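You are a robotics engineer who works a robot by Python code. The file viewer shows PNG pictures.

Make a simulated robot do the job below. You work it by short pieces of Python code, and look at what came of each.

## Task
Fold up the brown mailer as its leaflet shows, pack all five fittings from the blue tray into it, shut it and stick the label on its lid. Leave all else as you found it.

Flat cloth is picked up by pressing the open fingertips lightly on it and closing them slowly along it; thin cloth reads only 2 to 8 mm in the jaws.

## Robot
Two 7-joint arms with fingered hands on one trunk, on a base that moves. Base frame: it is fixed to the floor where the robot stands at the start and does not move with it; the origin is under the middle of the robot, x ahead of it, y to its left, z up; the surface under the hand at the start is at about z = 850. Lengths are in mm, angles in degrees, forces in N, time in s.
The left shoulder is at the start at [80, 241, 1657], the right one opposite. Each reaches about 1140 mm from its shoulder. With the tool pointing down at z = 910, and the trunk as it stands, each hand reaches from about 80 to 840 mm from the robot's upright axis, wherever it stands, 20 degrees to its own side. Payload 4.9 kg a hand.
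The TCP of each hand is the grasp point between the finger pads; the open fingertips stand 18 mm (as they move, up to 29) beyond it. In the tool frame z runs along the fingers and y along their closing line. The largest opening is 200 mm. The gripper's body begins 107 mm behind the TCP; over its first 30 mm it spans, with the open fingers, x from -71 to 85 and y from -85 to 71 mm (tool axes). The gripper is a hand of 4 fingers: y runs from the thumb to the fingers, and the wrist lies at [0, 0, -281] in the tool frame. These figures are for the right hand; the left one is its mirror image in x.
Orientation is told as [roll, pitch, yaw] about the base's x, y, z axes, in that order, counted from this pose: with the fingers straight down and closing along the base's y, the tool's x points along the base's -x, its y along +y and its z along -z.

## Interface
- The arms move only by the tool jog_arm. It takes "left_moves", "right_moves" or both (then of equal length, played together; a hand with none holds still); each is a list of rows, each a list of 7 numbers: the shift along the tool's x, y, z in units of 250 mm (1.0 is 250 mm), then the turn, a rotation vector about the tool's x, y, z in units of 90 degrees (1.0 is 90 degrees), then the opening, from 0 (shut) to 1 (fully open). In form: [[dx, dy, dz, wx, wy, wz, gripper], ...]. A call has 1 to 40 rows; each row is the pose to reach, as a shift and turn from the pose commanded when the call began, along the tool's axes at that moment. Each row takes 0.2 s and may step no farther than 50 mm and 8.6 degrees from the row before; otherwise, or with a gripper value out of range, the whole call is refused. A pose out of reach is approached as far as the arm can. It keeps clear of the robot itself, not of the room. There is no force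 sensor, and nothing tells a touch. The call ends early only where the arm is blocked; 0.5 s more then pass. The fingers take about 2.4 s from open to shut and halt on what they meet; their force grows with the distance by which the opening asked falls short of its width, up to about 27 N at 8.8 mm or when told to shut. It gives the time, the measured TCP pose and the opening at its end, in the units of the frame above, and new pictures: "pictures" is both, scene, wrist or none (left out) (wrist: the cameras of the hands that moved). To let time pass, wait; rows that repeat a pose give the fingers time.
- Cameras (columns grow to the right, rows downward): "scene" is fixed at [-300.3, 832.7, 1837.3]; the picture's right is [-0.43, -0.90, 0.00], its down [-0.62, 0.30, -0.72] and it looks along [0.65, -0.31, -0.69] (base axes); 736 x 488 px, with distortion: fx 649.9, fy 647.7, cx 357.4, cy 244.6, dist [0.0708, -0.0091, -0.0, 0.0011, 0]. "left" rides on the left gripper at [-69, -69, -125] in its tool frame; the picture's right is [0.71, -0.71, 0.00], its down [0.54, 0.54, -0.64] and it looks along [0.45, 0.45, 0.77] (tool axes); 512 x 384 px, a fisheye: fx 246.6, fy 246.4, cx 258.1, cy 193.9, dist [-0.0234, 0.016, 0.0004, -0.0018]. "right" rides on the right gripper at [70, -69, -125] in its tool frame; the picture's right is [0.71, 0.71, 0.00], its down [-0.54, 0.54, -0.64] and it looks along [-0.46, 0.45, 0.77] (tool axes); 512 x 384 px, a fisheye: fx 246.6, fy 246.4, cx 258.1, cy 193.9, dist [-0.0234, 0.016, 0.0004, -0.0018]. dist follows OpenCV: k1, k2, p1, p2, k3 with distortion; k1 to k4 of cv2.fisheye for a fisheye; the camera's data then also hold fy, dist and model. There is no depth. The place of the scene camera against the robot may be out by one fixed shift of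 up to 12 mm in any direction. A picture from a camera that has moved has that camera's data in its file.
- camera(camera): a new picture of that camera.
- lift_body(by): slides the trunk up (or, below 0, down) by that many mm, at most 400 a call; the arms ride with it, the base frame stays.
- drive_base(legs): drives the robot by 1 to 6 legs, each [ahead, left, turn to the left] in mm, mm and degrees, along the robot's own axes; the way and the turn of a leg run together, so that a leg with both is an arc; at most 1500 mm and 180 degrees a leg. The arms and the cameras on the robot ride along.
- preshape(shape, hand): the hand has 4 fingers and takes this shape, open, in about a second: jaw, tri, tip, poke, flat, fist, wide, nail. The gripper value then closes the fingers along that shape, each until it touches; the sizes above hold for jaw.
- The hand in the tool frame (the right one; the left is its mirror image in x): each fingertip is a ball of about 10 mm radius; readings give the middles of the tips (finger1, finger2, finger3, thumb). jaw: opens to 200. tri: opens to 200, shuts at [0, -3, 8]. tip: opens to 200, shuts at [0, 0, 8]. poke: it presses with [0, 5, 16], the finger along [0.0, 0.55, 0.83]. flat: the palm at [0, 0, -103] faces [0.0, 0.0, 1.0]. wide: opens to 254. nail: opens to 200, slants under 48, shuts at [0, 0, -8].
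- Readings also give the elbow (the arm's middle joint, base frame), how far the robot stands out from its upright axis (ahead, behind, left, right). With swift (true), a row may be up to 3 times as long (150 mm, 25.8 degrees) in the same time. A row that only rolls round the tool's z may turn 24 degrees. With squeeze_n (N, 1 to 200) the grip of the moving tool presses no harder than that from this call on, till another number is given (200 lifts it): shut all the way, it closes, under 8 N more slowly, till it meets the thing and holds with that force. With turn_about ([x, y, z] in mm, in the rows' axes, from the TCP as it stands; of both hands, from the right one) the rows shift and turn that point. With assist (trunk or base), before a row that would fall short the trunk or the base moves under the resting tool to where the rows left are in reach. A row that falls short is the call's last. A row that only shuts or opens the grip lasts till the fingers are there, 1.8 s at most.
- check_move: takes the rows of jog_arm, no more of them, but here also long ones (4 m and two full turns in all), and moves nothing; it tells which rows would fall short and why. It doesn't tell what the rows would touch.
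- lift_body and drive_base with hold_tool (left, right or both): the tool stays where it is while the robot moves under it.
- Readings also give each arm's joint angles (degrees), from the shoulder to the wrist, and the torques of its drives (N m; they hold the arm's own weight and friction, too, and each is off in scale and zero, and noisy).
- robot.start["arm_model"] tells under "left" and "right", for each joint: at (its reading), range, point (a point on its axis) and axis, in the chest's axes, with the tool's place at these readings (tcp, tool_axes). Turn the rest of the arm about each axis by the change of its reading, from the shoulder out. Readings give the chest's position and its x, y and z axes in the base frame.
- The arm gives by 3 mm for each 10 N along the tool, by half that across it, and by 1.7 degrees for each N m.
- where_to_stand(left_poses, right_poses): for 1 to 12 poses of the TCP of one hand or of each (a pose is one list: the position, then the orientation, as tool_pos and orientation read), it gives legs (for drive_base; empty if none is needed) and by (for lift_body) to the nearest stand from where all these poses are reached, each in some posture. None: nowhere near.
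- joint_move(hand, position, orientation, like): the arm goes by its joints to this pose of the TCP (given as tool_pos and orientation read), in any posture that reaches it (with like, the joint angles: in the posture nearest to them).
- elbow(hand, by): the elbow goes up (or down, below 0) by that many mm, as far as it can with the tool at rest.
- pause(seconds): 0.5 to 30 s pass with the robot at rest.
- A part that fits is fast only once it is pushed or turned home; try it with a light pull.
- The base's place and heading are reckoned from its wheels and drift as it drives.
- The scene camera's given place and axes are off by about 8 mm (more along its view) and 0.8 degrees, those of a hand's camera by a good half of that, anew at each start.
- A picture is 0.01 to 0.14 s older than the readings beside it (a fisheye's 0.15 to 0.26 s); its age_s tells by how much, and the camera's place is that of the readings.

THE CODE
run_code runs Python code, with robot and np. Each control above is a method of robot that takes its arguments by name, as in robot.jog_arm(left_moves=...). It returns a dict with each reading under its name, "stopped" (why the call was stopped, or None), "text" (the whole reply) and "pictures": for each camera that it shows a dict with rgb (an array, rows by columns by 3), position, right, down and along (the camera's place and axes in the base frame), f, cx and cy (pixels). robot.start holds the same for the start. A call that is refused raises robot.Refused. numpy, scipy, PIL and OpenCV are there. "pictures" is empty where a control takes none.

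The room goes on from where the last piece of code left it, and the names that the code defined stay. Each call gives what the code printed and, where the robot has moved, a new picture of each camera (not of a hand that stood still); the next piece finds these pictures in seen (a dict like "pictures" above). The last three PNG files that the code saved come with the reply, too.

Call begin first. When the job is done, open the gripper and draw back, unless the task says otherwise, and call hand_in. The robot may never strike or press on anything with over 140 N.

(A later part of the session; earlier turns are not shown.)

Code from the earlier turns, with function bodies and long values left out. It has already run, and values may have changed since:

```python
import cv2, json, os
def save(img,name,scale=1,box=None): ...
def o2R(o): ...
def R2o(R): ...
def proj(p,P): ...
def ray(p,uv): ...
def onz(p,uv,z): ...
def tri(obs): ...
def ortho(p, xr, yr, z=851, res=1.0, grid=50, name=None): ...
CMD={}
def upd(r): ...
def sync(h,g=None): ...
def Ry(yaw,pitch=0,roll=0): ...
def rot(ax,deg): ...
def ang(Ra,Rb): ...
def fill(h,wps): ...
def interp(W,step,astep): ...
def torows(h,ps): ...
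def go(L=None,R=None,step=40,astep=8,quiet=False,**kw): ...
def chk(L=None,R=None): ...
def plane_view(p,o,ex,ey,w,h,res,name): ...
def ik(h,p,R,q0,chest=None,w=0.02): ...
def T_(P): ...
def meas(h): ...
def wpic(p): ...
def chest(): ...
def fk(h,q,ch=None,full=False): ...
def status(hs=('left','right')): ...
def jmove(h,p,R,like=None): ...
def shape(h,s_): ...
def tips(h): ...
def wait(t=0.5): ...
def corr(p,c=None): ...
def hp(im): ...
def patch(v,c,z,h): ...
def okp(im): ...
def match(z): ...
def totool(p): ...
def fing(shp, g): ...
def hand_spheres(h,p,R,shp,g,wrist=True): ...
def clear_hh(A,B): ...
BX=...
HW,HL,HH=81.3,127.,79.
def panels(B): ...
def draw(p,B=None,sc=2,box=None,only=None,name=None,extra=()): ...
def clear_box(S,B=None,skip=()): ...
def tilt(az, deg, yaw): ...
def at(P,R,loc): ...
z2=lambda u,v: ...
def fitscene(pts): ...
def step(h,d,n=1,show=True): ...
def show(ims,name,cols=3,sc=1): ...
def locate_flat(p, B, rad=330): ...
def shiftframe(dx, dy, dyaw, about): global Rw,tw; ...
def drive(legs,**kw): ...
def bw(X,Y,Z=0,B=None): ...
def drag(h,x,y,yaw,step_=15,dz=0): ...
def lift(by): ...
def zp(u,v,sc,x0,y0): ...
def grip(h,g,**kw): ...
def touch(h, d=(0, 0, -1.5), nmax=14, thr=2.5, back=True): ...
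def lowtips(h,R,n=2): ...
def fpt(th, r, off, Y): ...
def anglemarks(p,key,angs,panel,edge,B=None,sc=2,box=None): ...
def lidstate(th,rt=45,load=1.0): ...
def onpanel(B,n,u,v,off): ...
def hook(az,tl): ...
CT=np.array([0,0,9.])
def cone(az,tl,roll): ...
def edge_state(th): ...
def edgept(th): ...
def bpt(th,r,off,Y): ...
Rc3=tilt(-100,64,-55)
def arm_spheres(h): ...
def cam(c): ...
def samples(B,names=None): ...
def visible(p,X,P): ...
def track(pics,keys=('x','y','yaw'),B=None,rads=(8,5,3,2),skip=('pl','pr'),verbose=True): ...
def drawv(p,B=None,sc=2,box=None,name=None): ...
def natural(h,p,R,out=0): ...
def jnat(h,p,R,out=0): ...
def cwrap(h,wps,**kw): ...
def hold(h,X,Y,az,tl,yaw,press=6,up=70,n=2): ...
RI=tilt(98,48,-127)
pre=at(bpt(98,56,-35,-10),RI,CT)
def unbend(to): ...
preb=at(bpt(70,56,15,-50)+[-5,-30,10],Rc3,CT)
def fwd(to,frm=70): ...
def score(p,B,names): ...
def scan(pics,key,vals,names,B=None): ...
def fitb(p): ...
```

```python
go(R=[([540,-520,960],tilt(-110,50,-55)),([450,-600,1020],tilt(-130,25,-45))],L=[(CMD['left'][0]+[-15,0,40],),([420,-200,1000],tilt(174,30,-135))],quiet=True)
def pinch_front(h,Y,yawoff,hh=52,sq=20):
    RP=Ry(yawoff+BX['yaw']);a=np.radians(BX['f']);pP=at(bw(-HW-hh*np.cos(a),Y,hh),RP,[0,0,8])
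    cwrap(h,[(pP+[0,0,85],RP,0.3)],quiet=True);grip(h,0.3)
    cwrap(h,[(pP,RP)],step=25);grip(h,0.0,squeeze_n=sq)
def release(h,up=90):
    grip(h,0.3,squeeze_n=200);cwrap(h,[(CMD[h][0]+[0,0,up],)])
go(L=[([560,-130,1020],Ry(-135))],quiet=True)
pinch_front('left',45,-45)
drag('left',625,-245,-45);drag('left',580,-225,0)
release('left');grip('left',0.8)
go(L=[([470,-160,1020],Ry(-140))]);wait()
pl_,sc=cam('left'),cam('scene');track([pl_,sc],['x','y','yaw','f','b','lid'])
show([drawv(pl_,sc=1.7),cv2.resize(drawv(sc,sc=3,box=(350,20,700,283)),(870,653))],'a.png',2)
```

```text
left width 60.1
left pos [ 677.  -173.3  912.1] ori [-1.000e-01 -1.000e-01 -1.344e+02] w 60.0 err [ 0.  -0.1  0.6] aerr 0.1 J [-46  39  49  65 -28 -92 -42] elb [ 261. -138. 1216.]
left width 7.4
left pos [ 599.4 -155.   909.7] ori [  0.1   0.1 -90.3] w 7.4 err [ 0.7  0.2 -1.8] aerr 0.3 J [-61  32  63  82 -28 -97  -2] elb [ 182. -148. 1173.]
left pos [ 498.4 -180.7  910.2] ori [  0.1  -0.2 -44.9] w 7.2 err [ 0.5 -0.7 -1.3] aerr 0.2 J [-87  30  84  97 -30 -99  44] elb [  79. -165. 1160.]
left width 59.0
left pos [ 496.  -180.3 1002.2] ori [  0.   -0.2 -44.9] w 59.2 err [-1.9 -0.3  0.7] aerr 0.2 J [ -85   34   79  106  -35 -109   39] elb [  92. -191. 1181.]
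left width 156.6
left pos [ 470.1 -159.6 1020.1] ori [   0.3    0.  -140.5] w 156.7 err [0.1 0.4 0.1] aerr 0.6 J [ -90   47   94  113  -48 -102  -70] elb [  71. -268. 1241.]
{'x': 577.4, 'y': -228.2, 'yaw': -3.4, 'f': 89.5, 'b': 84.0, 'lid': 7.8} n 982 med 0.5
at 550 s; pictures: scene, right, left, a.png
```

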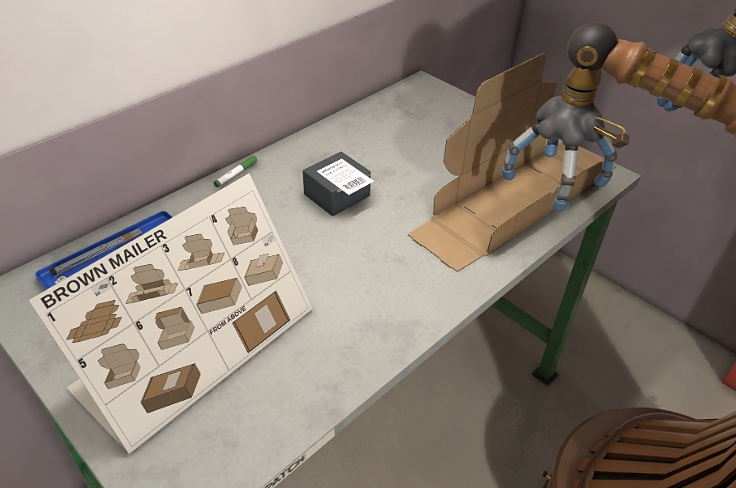

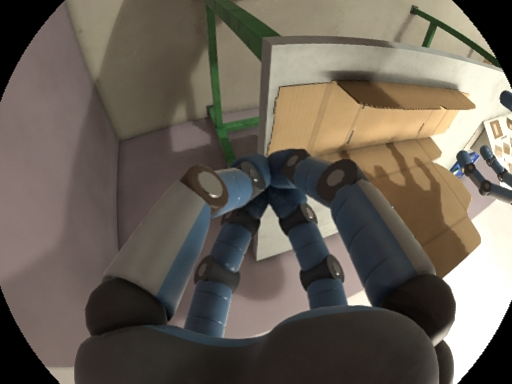

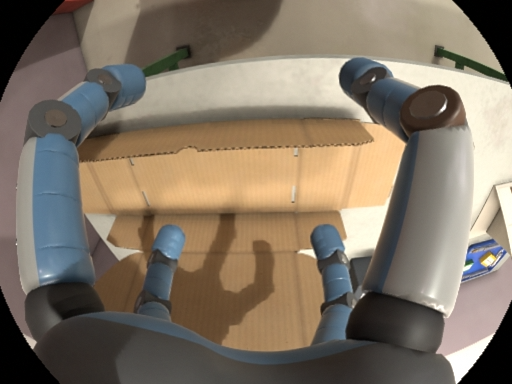

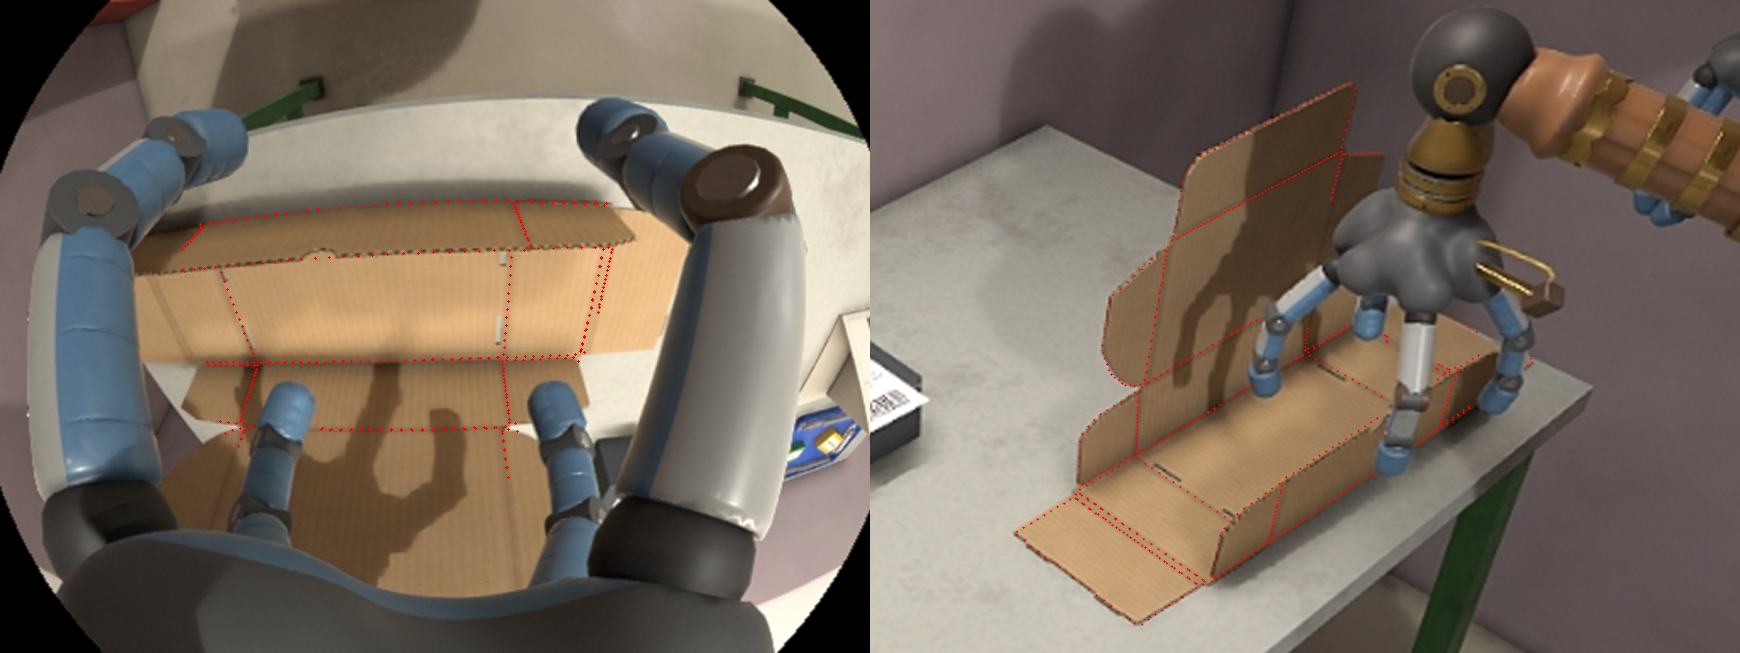

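```python
lift(80)
go(L=[([480,-100,1030],Ry(-135))],quiet=True);grip('left',0)
jnat('left',[540,-130,1010],tilt(110,22,-138),out=10)
def place(h,B,n,u,v,R,shp='jaw',g=0,loc=CT,side=-1,gap=0.):
    # hand pose with its tip near (u,v) of panel n, touching its outer face
    off=12.
    for i in range(5):
        p=at(onpanel(B,n,u,v,side*off),R,loc);S=hand_spheres(h,p,R,shp,g);poly,(Rp,t)=panels(B)[n]
        q=(S[:,:3]-t)@Rp;pl=((poly-t)@Rp)[:,:2].astype(np.float32)
        d2=np.array([max(0,-cv2.pointPolygonTest(pl,(float(a),float(b)),True)) for a,b in q[:,:2]]);m=d2<S[:,3]
        need=np.sqrt(S[m,3]**2-d2[m]**2)+1.5+gap-side*q[m,2]
        off+=need.max() if m.any() else 0
    return at(onpanel(B,n,u,v,side*off),R,loc),off
def earpath(name,es,azs,tl=55,hh=47,r=54):
    h='right' if name[2]=='r' else 'left';sx=-1 if name[1]=='f' else 1;sy=-1 if name[2]=='r' else 1;W=[]
    for e,az in zip(es,azs):
        az=az+BX['yaw'];R=tilt(az,tl,az-45 if h=='right' else az-135);B=dict(BX,**{name:e})
        p,off=place(h,B,name,sx*hh,sy*r,R);W.append((p,R));S=hand_spheres(h,p,R,'jaw',0)
        print(e,p.round(),round(off),clear_box(S,B,skip=[name]),round(clear_hh(S,HOLD)))
    return W
RLh=tilt(110,22,-138);HOLD=hand_spheres('left',at(bw(-5,35,12),RLh,lowtips('left',RLh,2)),RLh,'jaw',0);print(clear_box(HOLD))
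BX.update(b=89,lid=3)
W1=earpath('efr',[0,20,40,60,80,100,115,128],[215,225,235,245,255,265,272,278])
W2=earpath('ebr',[0,20,40,60,80,100,115,128],[315,310,303,295,285,275,268,262],tl=62)
```

```text
left width 0.3
like [ 17.8   5.5 -30.  102.6  21.4 -94.8 -31.3] 0.0
left pos [ 540.3 -129.9 1009.7] ori [  20.6   -8.1 -139.4] w 0.3 err [ 0.3  0.1 -0.3] aerr 0.1 J [ 14   5 -26 103  21 -95 -32] elb [ 105.   61. 1181.]
{'base': 1.8, 'f': 15.2}
0 [ 460. -405.  903.] 19 {} 169
20 [ 481. -410.  904.] 17 {} 168
40 [ 503. -407.  904.] 17 {} 162
60 [ 521. -397.  904.] 15 {} 151
80 [ 535. -383.  904.] 15 {} 137
100 [ 543. -366.  904.] 16 {'f': 24.4} 121
115 [ 545. -352.  904.] 17 {'f': 22.0} 108
128 [ 544. -340.  904.] 18 {'f': 20.1} 96
0 [ 673. -419.  902.] 19 {} 185
20 [ 651. -421.  903.] 17 {} 180
40 [ 630. -415.  903.] 16 {'dr': 15.6} 171
60 [ 613. -403.  903.] 15 {'dr': 3.3} 157
80 [ 602. -387.  904.] 15 {'dr': -0.4} 141
100 [ 596. -369.  904.] 16 {'dr': 3.8} 124
115 [ 596. -355.  904.] 16 {'dr': 8.0, 'b': 22.9, 'lid': 23.8} 110
128 [ 599. -343.  904.] 17 {'dr': 9.4, 'lid': 18.2, 'b': 20.1} 97
at 566 s; pictures: scene, right, left
```

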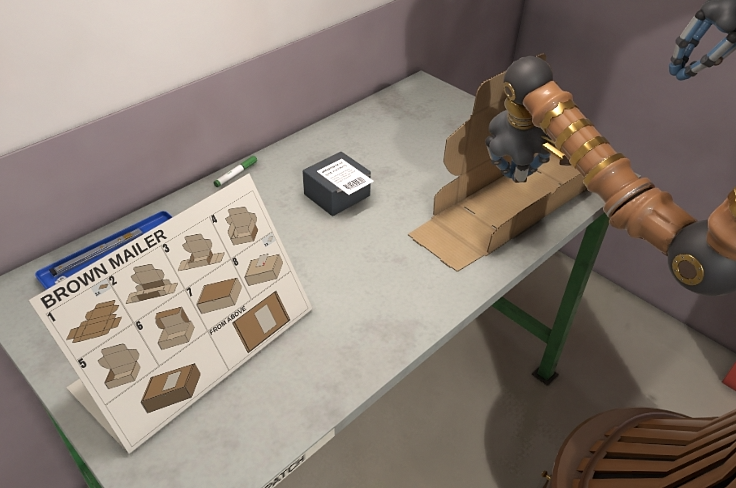

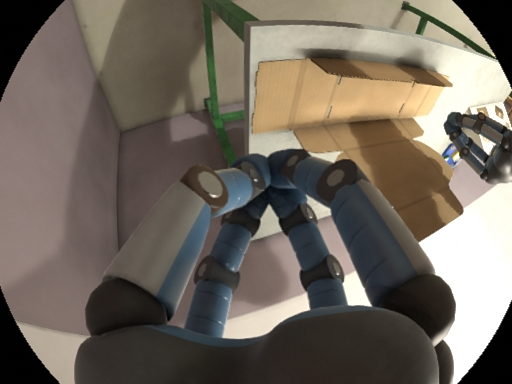

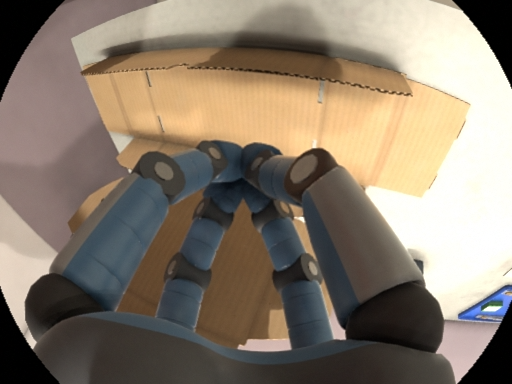

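```python
go(L=[([400,-130,1050],tilt(110,15,-90))],R=[([420,-600,1080],tilt(-130,25,-90))],quiet=True)
drive([[150,0,0]]);lift(-40)
go(L=[([540,-170,1000],tilt(110,22,-48))],R=[([560,-540,1030],tilt(-100,40,-145))]);wait()
pl_,pr_,sc=cam('left'),cam('right'),cam('scene')
for p in (pl_,pr_,sc):
    B2=dict(BX);track([p],['x','y','yaw','f','b','lid'],B2)
show([drawv(pl_,sc=1.5),drawv(pr_,sc=1.5)],'a.png',2)
```

```text
None
base [  94. -183.    0.] -0.1
left pos [ 581.7 -136.   999.4] ori [   8.9  -14.8 -100.1] w 0.3 err [41.7 34.  -0.6] aerr 51.2 J [  12   -6  -26  120   11 -104    9] elb [ 167.   35. 1137.]
right pos [ 582.4 -602.1 1045.8] ori [ 20.6  14.5 -71.8] w 0.1 err [ 22.4 -62.1  15.8] aerr 77.1 J [ 107    2  -70  118   30 -115  -40] elb [ 200. -463. 1140.]
{'x': 577.0, 'y': -225.4, 'yaw': -2.9, 'f': 87.4, 'b': 87.6, 'lid': 2.9} n 329 med 0.44
{'x': 576.7, 'y': -229.7, 'yaw': -2.8, 'f': 89.5, 'b': 86.8, 'lid': 3.6} n 289 med 0.53
{'x': 575.2, 'y': -225.8, 'yaw': -3.8, 'f': 88.9, 'b': 83.8, 'lid': 8.4} n 386 med 0.25
at 575 s; pictures: scene, right, left, a.png
```

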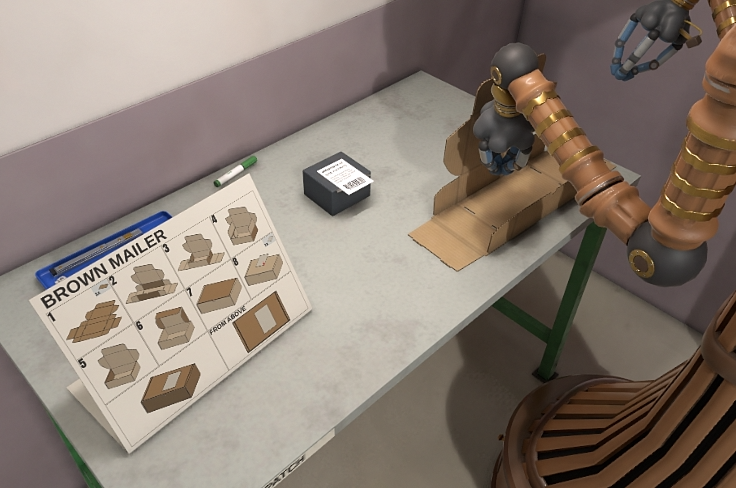

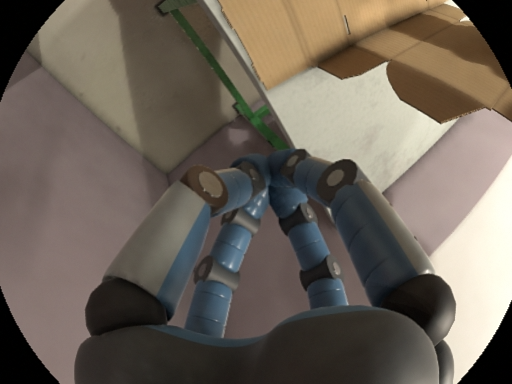

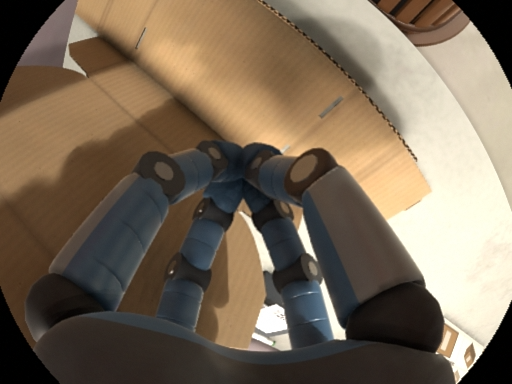

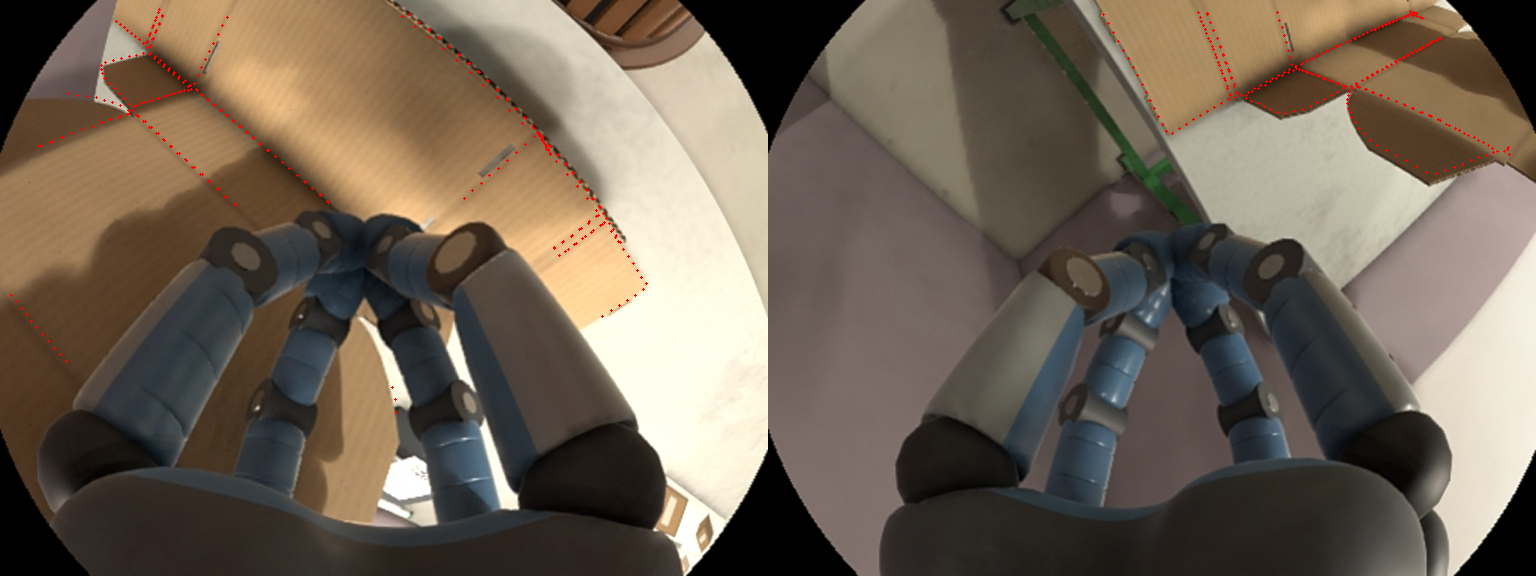

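```python
sync('left');sync('right')
class Short(Exception): pass
def go(L=None,R=None,step=40,astep=8,quiet=False,tol=18,**kw):
    W={}
    if L is not None: W['left']=fill('left',L)
    if R is not None: W['right']=fill('right',R)
    rows=interp(W,step,astep);hs=list(W);n=len(rows[hs[0]]);i=0;r=None
    while i<n:
        j=min(n,i+40)
        while j>i+1 and any(max(ang(CMD[h][1],q[1]) for q in rows[h][i:j])>150 for h in hs): j-=1
        r=upd(robot.jog_arm(**{h+'_moves':torows(h,rows[h][i:j]) for h in hs},**kw))
        global LAST;LAST=r
        extra=[k for k in r if k not in robot.start]
        bad=r['stopped'] or any(np.linalg.norm(meas(h)[0]-rows[h][j-1][0])>tol or ang(meas(h)[1],rows[h][j-1][1])>5 for h in hs)
        if extra: print('NOTE',{k:r[k] for k in extra})
        if bad:
            for h in hs: sync(h,rows[h][j-1][2])
            status(hs);raise Short(str(r['stopped']))
        for h in hs: CMD[h]=list(rows[h][j-1])
        i=j
    if not quiet: status(hs)
    return r
go(L=[([530,-130,1010],)])
go(L=[([530,-160,1000],tilt(110,22,-48))])
jnat('right',[560,-540,1030],tilt(-100,40,-145),out=10)
wait();pl_,pr_,sc=cam('left'),cam('right'),cam('scene')
for p in (pl_,pr_,sc):
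    B2=dict(BX);track([p],['x','y','yaw','f','b','lid'],B2)
show([drawv(pl_,sc=1.5),drawv(pr_,sc=1.5)],'a.png',2)
```

```text
NOTE {"left joints allow a turn about the tool's z of": [180.0, -220.0]}
left pos [ 533.8 -128.6 1009.2] ori [   8.8  -15.3 -100.1] w 0.3 err [ 3.8  1.4 -0.8] aerr 0.6 J [  11  -13  -25  127   10 -105    7] elb [ 118.   27. 1140.]
NOTE {"left joints allow a turn about the tool's z of": [240.0, 0.0]}
left pos [ 532.9 -160.1  999. ] ori [ -9.1 -20.5 -46. ] w 0.3 err [ 2.9 -0.1 -1. ] aerr 0.6 J [  19  -16  -32  125   11 -100   56] elb [ 102.    7. 1148.]
like [ -65.7  -19.5   89.3  107.7   62.2 -107.6   49.9] 0.0
right pos [ 560.4 -541.5 1029.6] ori [ -30.8   26.8 -152.5] w 0.1 err [ 0.4 -1.5 -0.4] aerr 0.3 J [-67 -30  82 108  71 -98  55] elb [ 123. -642. 1197.]
{'x': 576.1, 'y': -226.8, 'yaw': -3.4, 'f': 87.8, 'b': 84.5, 'lid': 5.3} n 145 med 0.45
{'x': 577.4, 'y': -228.8, 'yaw': -3.1, 'f': 86.5, 'b': 86.1, 'lid': 3.8} n 291 med 0.47
{'x': 573.6, 'y': -227.2, 'yaw': -4.2, 'f': 90.1, 'b': 82.8, 'lid': 8.8} n 465 med 0.27
at 589 s; pictures: scene, right, left, a.png
```

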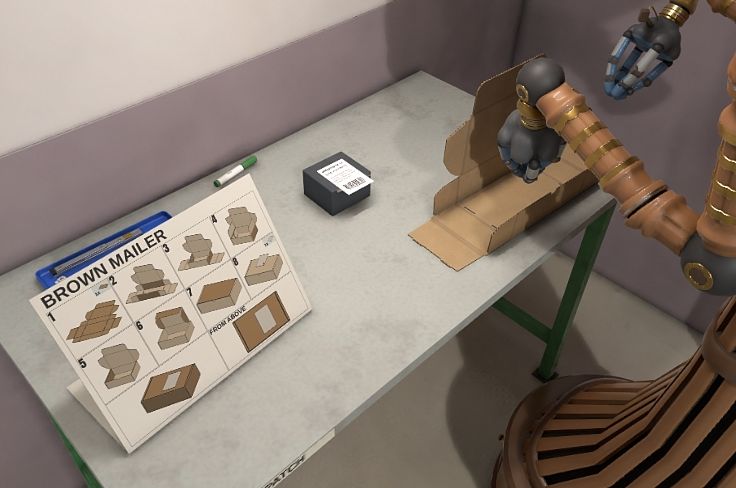

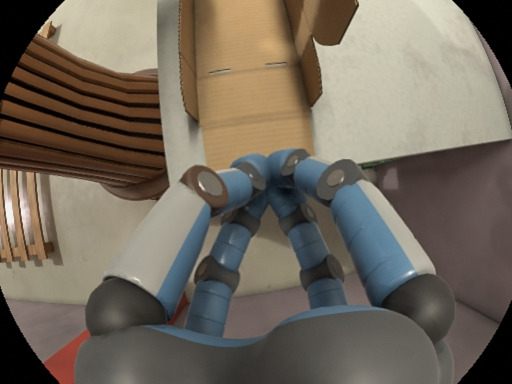

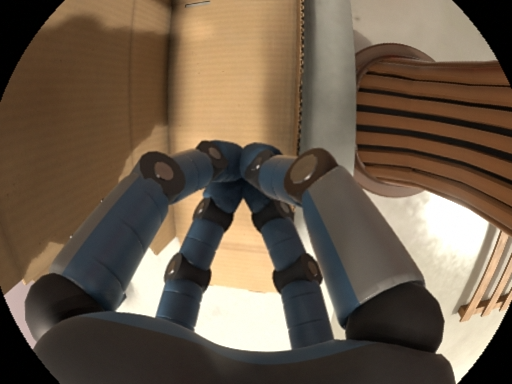

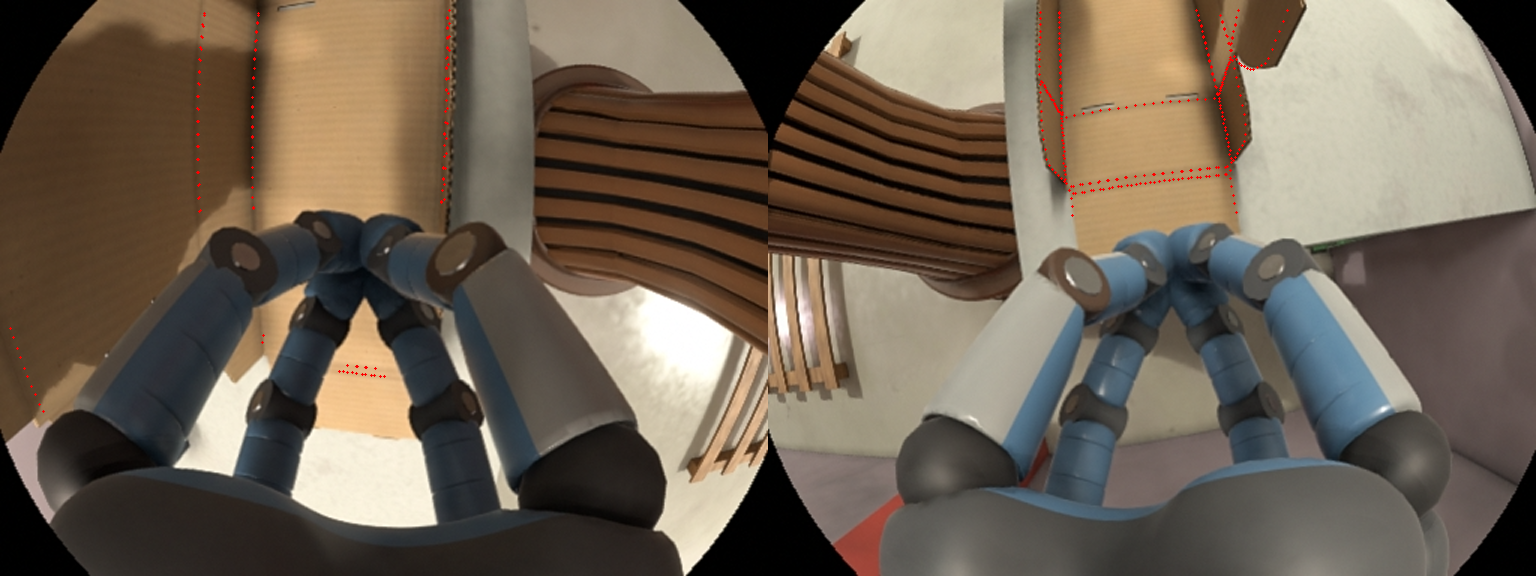

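```python
track([pl_,pr_],['x','y','yaw','f','b','lid'])
_go=go
def notes(r): 
    return {k:r[k] for k in r if k not in robot.start and 'allow a turn' not in k}
def go(L=None,R=None,step=40,astep=8,quiet=False,tol=18,**kw):
    global LAST
    W={}
    if L is not None: W['left']=fill('left',L)
    if R is not None: W['right']=fill('right',R)
    rows=interp(W,step,astep);hs=list(W);n=len(rows[hs[0]]);i=0;r=None
    while i<n:
        j=min(n,i+40)
        while j>i+1 and any(max(ang(CMD[h][1],q[1]) for q in rows[h][i:j])>150 for h in hs): j-=1
        r=upd(robot.jog_arm(**{h+'_moves':torows(h,rows[h][i:j]) for h in hs},**kw));LAST=r
        bad=r['stopped'] or any(np.linalg.norm(meas(h)[0]-rows[h][j-1][0])>tol or ang(meas(h)[1],rows[h][j-1][1])>5 for h in hs)
        if notes(r): print('NOTE',notes(r))
        if bad:
            for h in hs: sync(h,rows[h][j-1][2])
            status(hs);raise Short(str(r['stopped']))
        for h in hs: CMD[h]=list(rows[h][j-1])
        i=j
    if not quiet: status(hs)
    return r
def chk(L=None,R=None):
    W={}
    if L is not None: W['left']=fill('left',L)
    if R is not None: W['right']=fill('right',R)
    r=robot.check_move(**{h+'_moves':torows(h,W[h]) for h in W})
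    t='\n'.join(l for l in r['text'].split('\n') if 'fingertips at the last' not in l);print(t);return 'every row is in reach' in t
hold('left',0,35,105,22,-48,press=4)
HOLD=arm_spheres('left')
W1=earpath('efr',[0,20,40,60,80,100,115,128],[225,230,238,246,255,265,272,278])
pre1=(W1[0][0]+[-25,-10,0],W1[0][1])
if chk(R=[(pre1[0]+[0,-20,110],pre1[1]),pre1]+W1):
    go(R=[(pre1[0]+[0,-20,110],pre1[1]),pre1]);go(R=W1,step=8);wait(1);a=cam('right');a2=cam('left')
    go(R=W1[::-1][1:4]+[(W1[4][0]+[0,-40,10],W1[4][1])],step=10);wait(1);b=cam('right');b2=cam('left')
    B2=dict(BX,efr=128);scan([a,a2],'efr',np.arange(100,140,1.),['efr'],B2);print(B2['efr']);print(scan([b,b2],'efr',np.arange(60,120,1.),['efr']))
    show([drawv(a,B2,1.5),drawv(a2,B2,1.5),drawv(b,sc=1.5),drawv(b2,sc=1.5)],'a.png',2)
```

```text
{'x': 578.0, 'y': -228.6, 'yaw': -3.3, 'f': 86.3, 'b': 86.2, 'lid': 3.7} n 429 med 0.39
left touch after 8 err [ 0.  -0.7  5.9] tipz [870.2 865.5 863.1 868.6]
left pos [ 579.5 -195.8  874. ] ori [-10.5 -20.  -45.9] w 0.3 err [1.  0.  8.8] aerr 0.6 J [ 20  -9 -36 102  14 -84  58] elb [ 153.   21. 1140.]
0 [ 457. -406.  902.] 21 {} 176
20 [ 479. -411.  904.] 19 {} 173
40 [ 501. -408.  905.] 17 {} 166
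60 [ 520. -398.  906.] 16 {} 153
80 [ 533. -383.  907.] 15 {} 138
100 [ 541. -366.  907.] 16 {} 121
115 [ 543. -352.  907.] 17 {'f': 24.5} 108
128 [ 541. -340.  907.] 18 {'f': 22.7} 96
every row is in reach
right pos [ 432.1 -417.   899.9] ori [-45.4  35.7 161.7] w 0.1 err [ 0.3 -0.6 -2.3] aerr 0.4 J [-17 -46  22 112  78 -43  50] elb [-105. -524. 1246.]
right pos [ 541.4 -340.1  905.6] ori [ -45.5   35.6 -145.7] w 0.1 err [-0.1 -0.2 -1.4] aerr 0.3 J [-58 -14  62  91  67 -95  35] elb [ 155. -520. 1148.]
right pos [ 533.2 -423.9  916.4] ori [ -45.6   35.3 -168.8] w 0.1 err [ 0.1 -0.7 -0.4] aerr 0.3 J [-42 -26  51  99  76 -78  44] elb [  66. -566. 1173.]
123.0
89.0
at 608 s; pictures: scene, right, left, a.png
```

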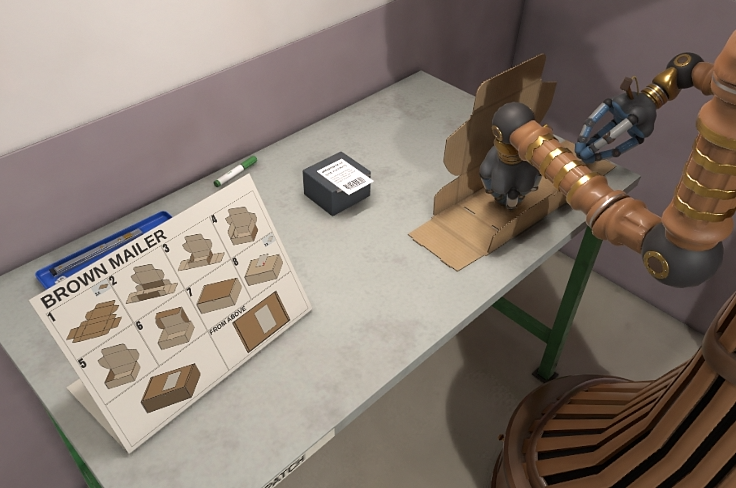

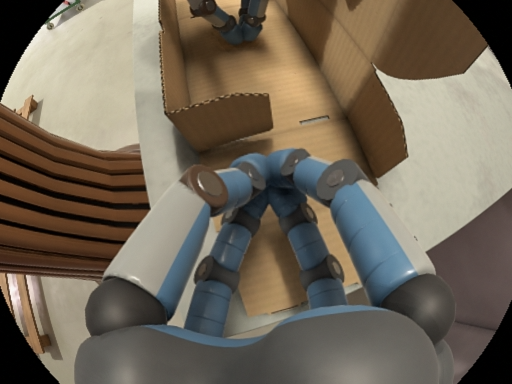

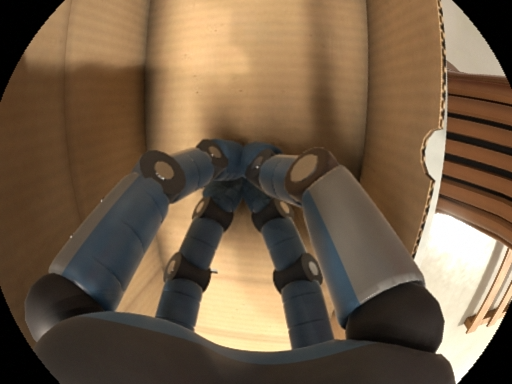

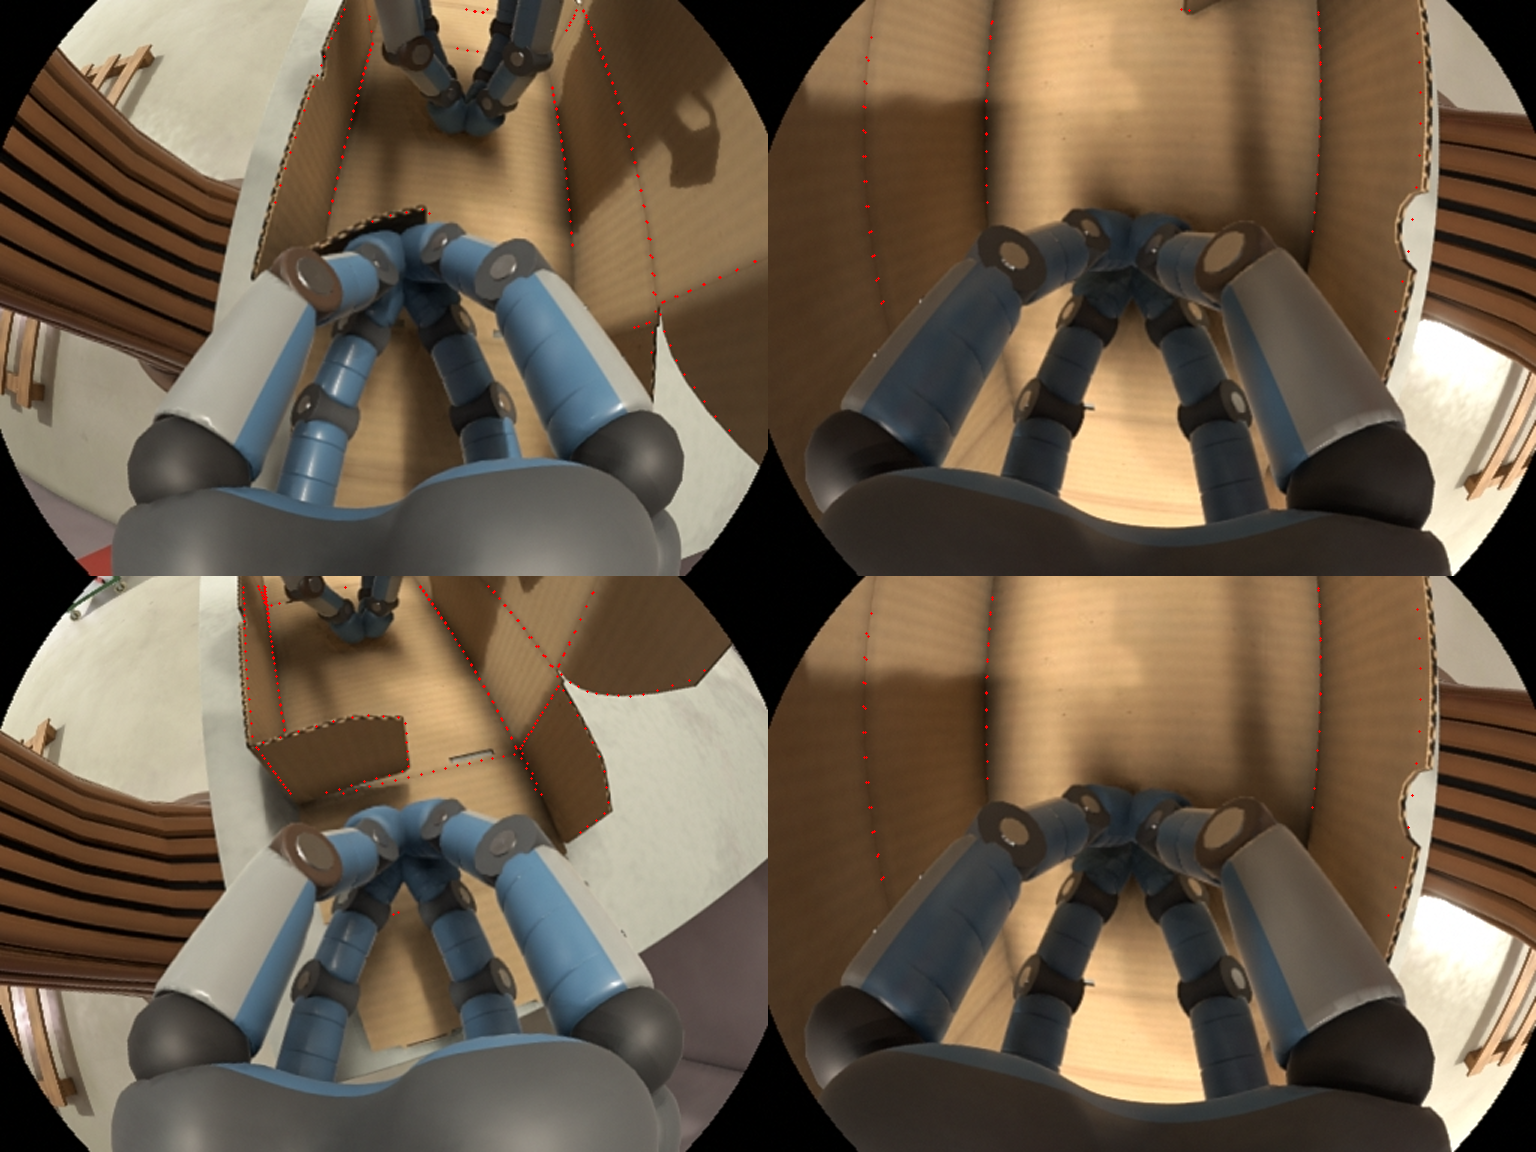

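```python
track([b,b2],['f','efr']);
def doear(name,es,azs,tl,pre,h):
    W=earpath(name,es,azs,tl=tl);k=h[0].upper();sy=-1 if h=='right' else 1
    P=[(W[0][0]+np.array(pre[i]),W[0][1]) for i in range(len(pre))]
    if not chk(**{k:P+W}): return
    cwrap(h,P,step=25,quiet=True);cwrap(h,W,step=8);wait(1);a=cam(h)
    back=[w for w,e in zip(W,es) if 78<=e<es[-1]][::-1]
    cwrap(h,back+[(back[-1][0]+[0,sy*45,12],back[-1][1])],step=10,quiet=True);wait(1);b=cam(h)
    B2=dict(BX,**{name:128});scan([a],name,np.arange(100,145,1.),[name],B2);print('bent',B2[name]);scan([b],name,np.arange(60,120,1.),[name]);track([b],[name,name[1]],rads=(3,2))
    show([drawv(a,B2,1.5),drawv(b,sc=1.5)],'a.png',2)
doear('efr',[80,100,115,128,133],[255,265,272,278,279],55,[(0,-20,5)],'right')
W=earpath('ebr',[0,20,40,60,80,100,115,128,133],[300,298,294,290,282,274,268,262,261],tl=62)
chk(R=[(W[0][0]+[-40,-80,20],W[0][1]),(W[0][0]+[22,-60,0],W[0][1]),(W[0][0]+[20,0,0],W[0][1])]+W)
```

```text
{'f': 83.1, 'efr': 86.6} n 376 med 0.5
80 [ 530. -383.  909.] 15 {} 138
100 [ 538. -366.  910.] 16 {} 121
115 [ 540. -352.  910.] 17 {} 107
128 [ 538. -339.  910.] 17 {} 95
133 [ 537. -335.  909.] 18 {'f': 23.7} 90
every row is in reach
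right pos [ 538.8 -334.1  910.1] ori [ -45.1   35.5 -144.4] w 0.1 err [1.6 0.9 0.6] aerr 0.2 J [-58 -14  62  92  67 -95  35] elb [ 155. -524. 1150.]
bent 131.0
{'efr': 91.9, 'f': 81.6} n 304 med 0.5
0 [ 679. -421.  901.] 24 {} 188
20 [ 655. -423.  903.] 19 {} 182
40 [ 633. -417.  904.] 17 {'dr': 18.1} 173
60 [ 616. -404.  905.] 15 {'dr': 5.0} 158
80 [ 604. -387.  906.] 14 {'dr': 2.0} 141
100 [ 599. -369.  906.] 15 {'dr': 6.7, 'efr': 19.9} 125
115 [ 599. -355.  906.] 16 {'dr': 10.6, 'efr': 12.0, 'b': 24.8} 111
128 [ 602. -343.  906.] 17 {'efr': 6.9, 'dr': 11.8, 'lid': 19.8, 'b': 22.3} 98
133 [ 604. -339.  906.] 17 {'efr': 5.2, 'dr': 10.8, 'lid': 16.8, 'b': 20.8} 94
right hand would fall short: row 2, 3 (row 2: the arm is stretched; short by 35.0 mm and 0.0 degrees; another posture of the arm reaches the last pose; with assist the robot looks for a place from which the rows are in reach)
at 616 s; pictures: scene, right, a.png
```

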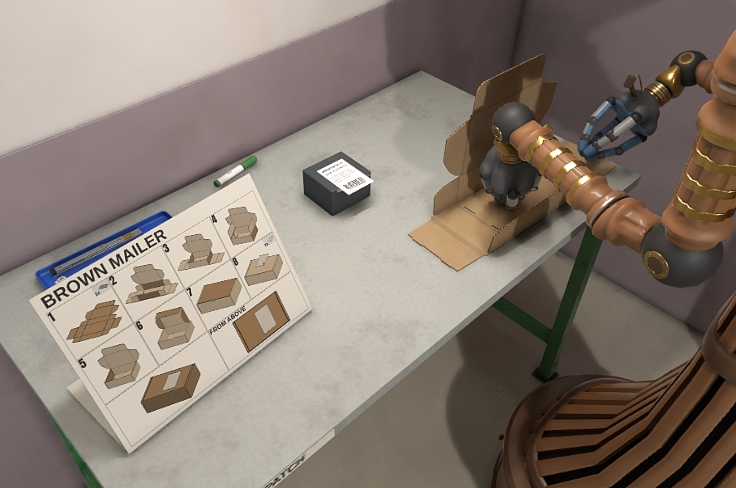

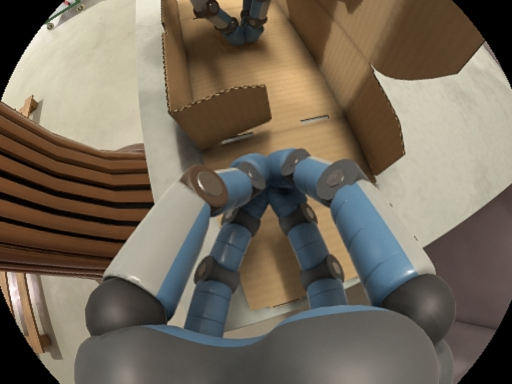

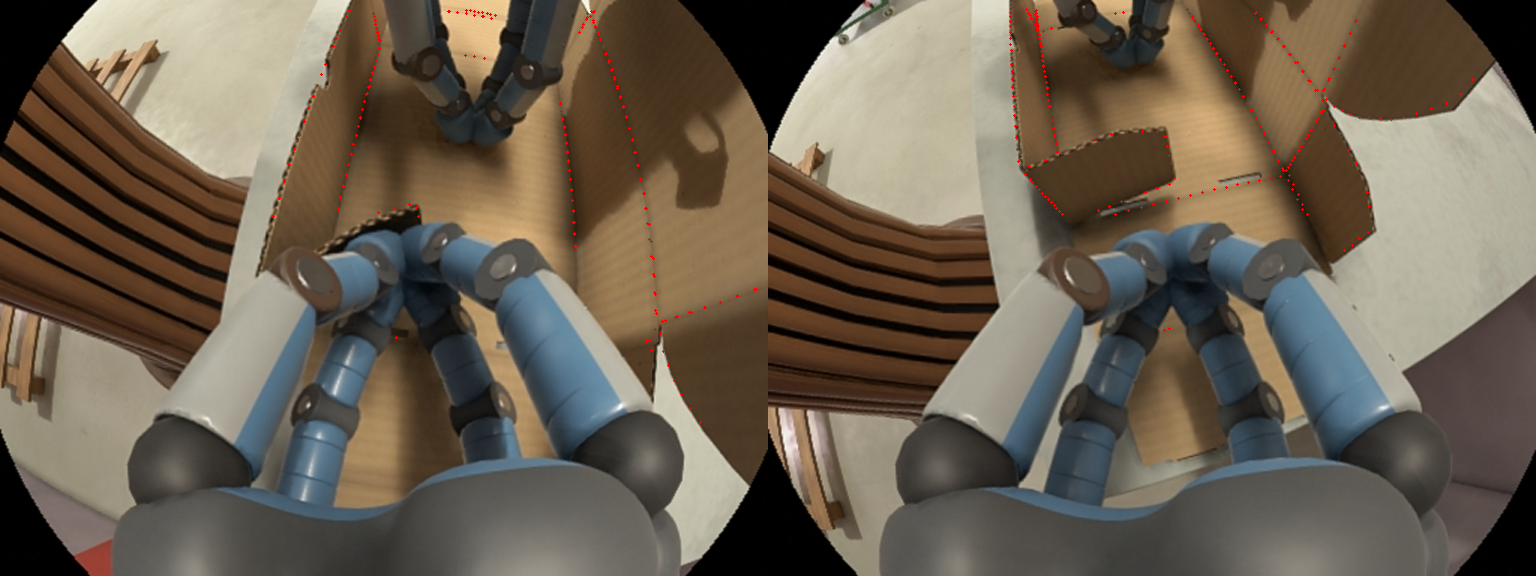

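```python
W=earpath('ebr',[0,20],[284,286],tl=60)
doear('ebr',[0,20,40,60,80,100,115,128,132],[284,286,288,288,282,274,268,262,261],60,[(-60,-70,10),(5,-55,0),(8,-10,0)],'right')
```

```text
0 [ 681. -422.  901.] 28 {} 189
20 [ 656. -425.  903.] 22 {} 185
0 [ 681. -422.  901.] 28 {} 189
20 [ 656. -425.  903.] 22 {} 185
40 [ 633. -418.  904.] 18 {'dr': 19.0} 174
60 [ 616. -404.  905.] 16 {'dr': 4.4} 159
80 [ 604. -387.  906.] 14 {'dr': 0.8} 141
100 [ 599. -369.  907.] 16 {'dr': 6.5, 'efr': 19.6} 125
115 [ 599. -355.  907.] 17 {'dr': 10.6, 'efr': 12.0, 'lid': 24.3, 'b': 24.7} 111
128 [ 602. -343.  906.] 17 {'efr': 7.1, 'dr': 11.6, 'lid': 18.8, 'b': 22.4} 98
132 [ 603. -340.  906.] 17 {'efr': 5.6, 'dr': 10.9, 'lid': 16.4, 'b': 21.4} 95
every row is in reach
right pos [ 601.5 -339.5  905.4] ori [ -51.1   37.5 -165.9] w 0.1 err [-1.7  0.4 -0.9] aerr 0.4 J [  77   -8  -47   88   52 -101   30] elb [ 193. -387. 1138.]
bent 127.0
{'ebr': 90.7, 'b': 86.8} n 261 med 0.78
at 634 s; pictures: scene, right, a.png
```

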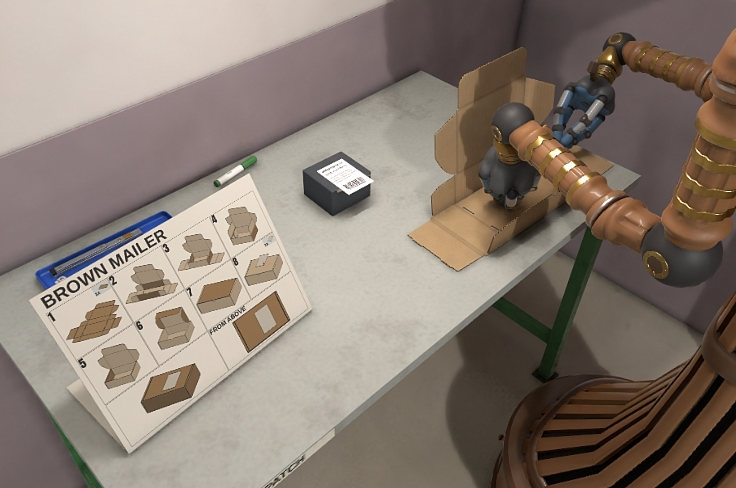

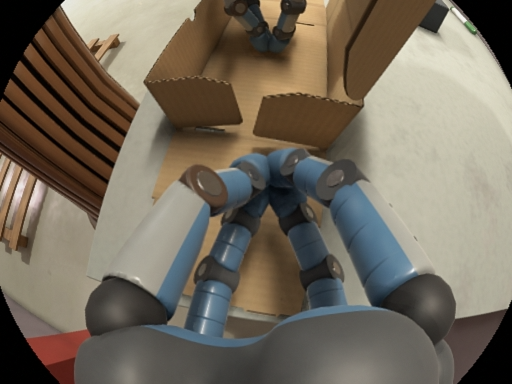

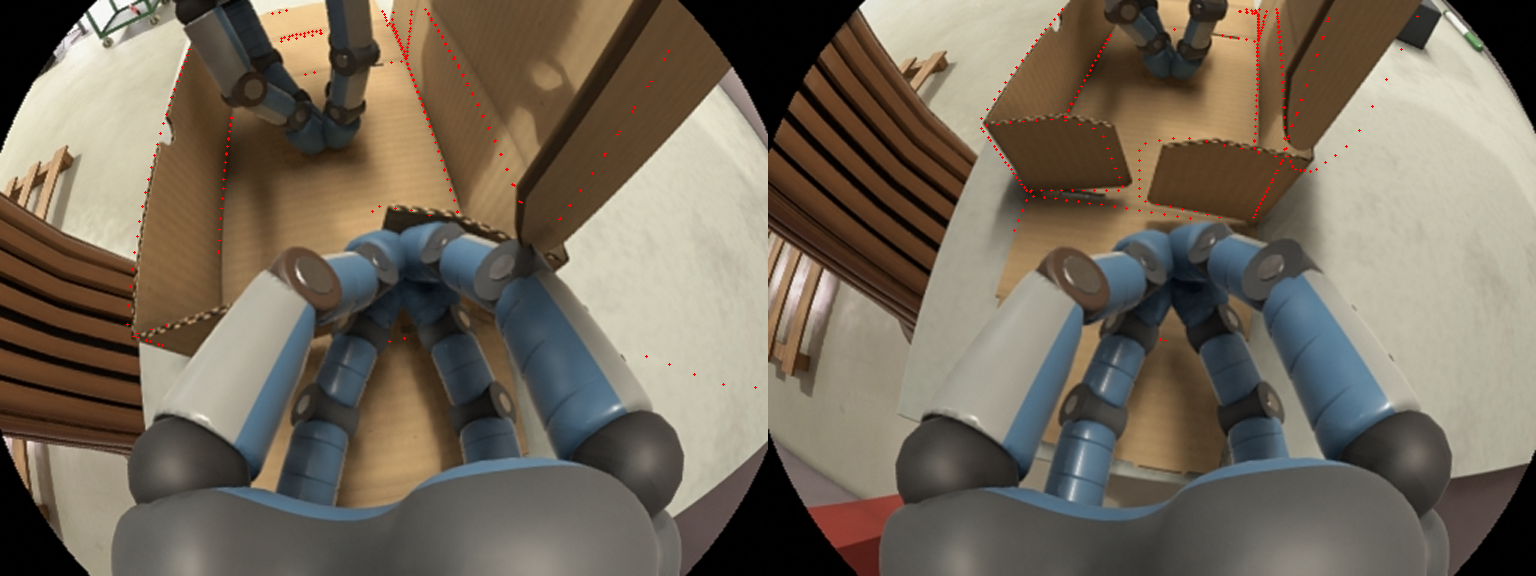

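```python
go(R=[([560,-520,960],tilt(-100,50,-145)),([500,-530,1020],tilt(-110,40,-155))]);wait()
pr_,sc=cam('right'),cam('scene')
scan([sc],'lid',np.arange(-40,20,1.5),['lid','t','dl']);scan([sc,pr_],'dr',np.arange(-60,90,2.),['dr']);track([sc,pr_],['f','b','lid','dr','efr','ebr'],rads=(5,3,2))
show([drawv(pr_,sc=1.7),cv2.resize(drawv(sc,sc=3,box=(350,20,700,283)),(870,653))],'a.png',2)
```

```text
right pos [ 498.2 -530.6 1020.2] ori [ -30.4   27.  -162.3] w 0.1 err [-1.8 -0.6  0.2] aerr 0.3 J [  98   79 -135  118   99  -32   66] elb [ 138. -858. 1475.]
{'f': 84.4, 'b': 75.3, 'lid': 6.1, 'dr': 43.5, 'efr': 94.9, 'ebr': 83.8} n 686 med 0.43
at 639 s; pictures: scene, right, a.png
```

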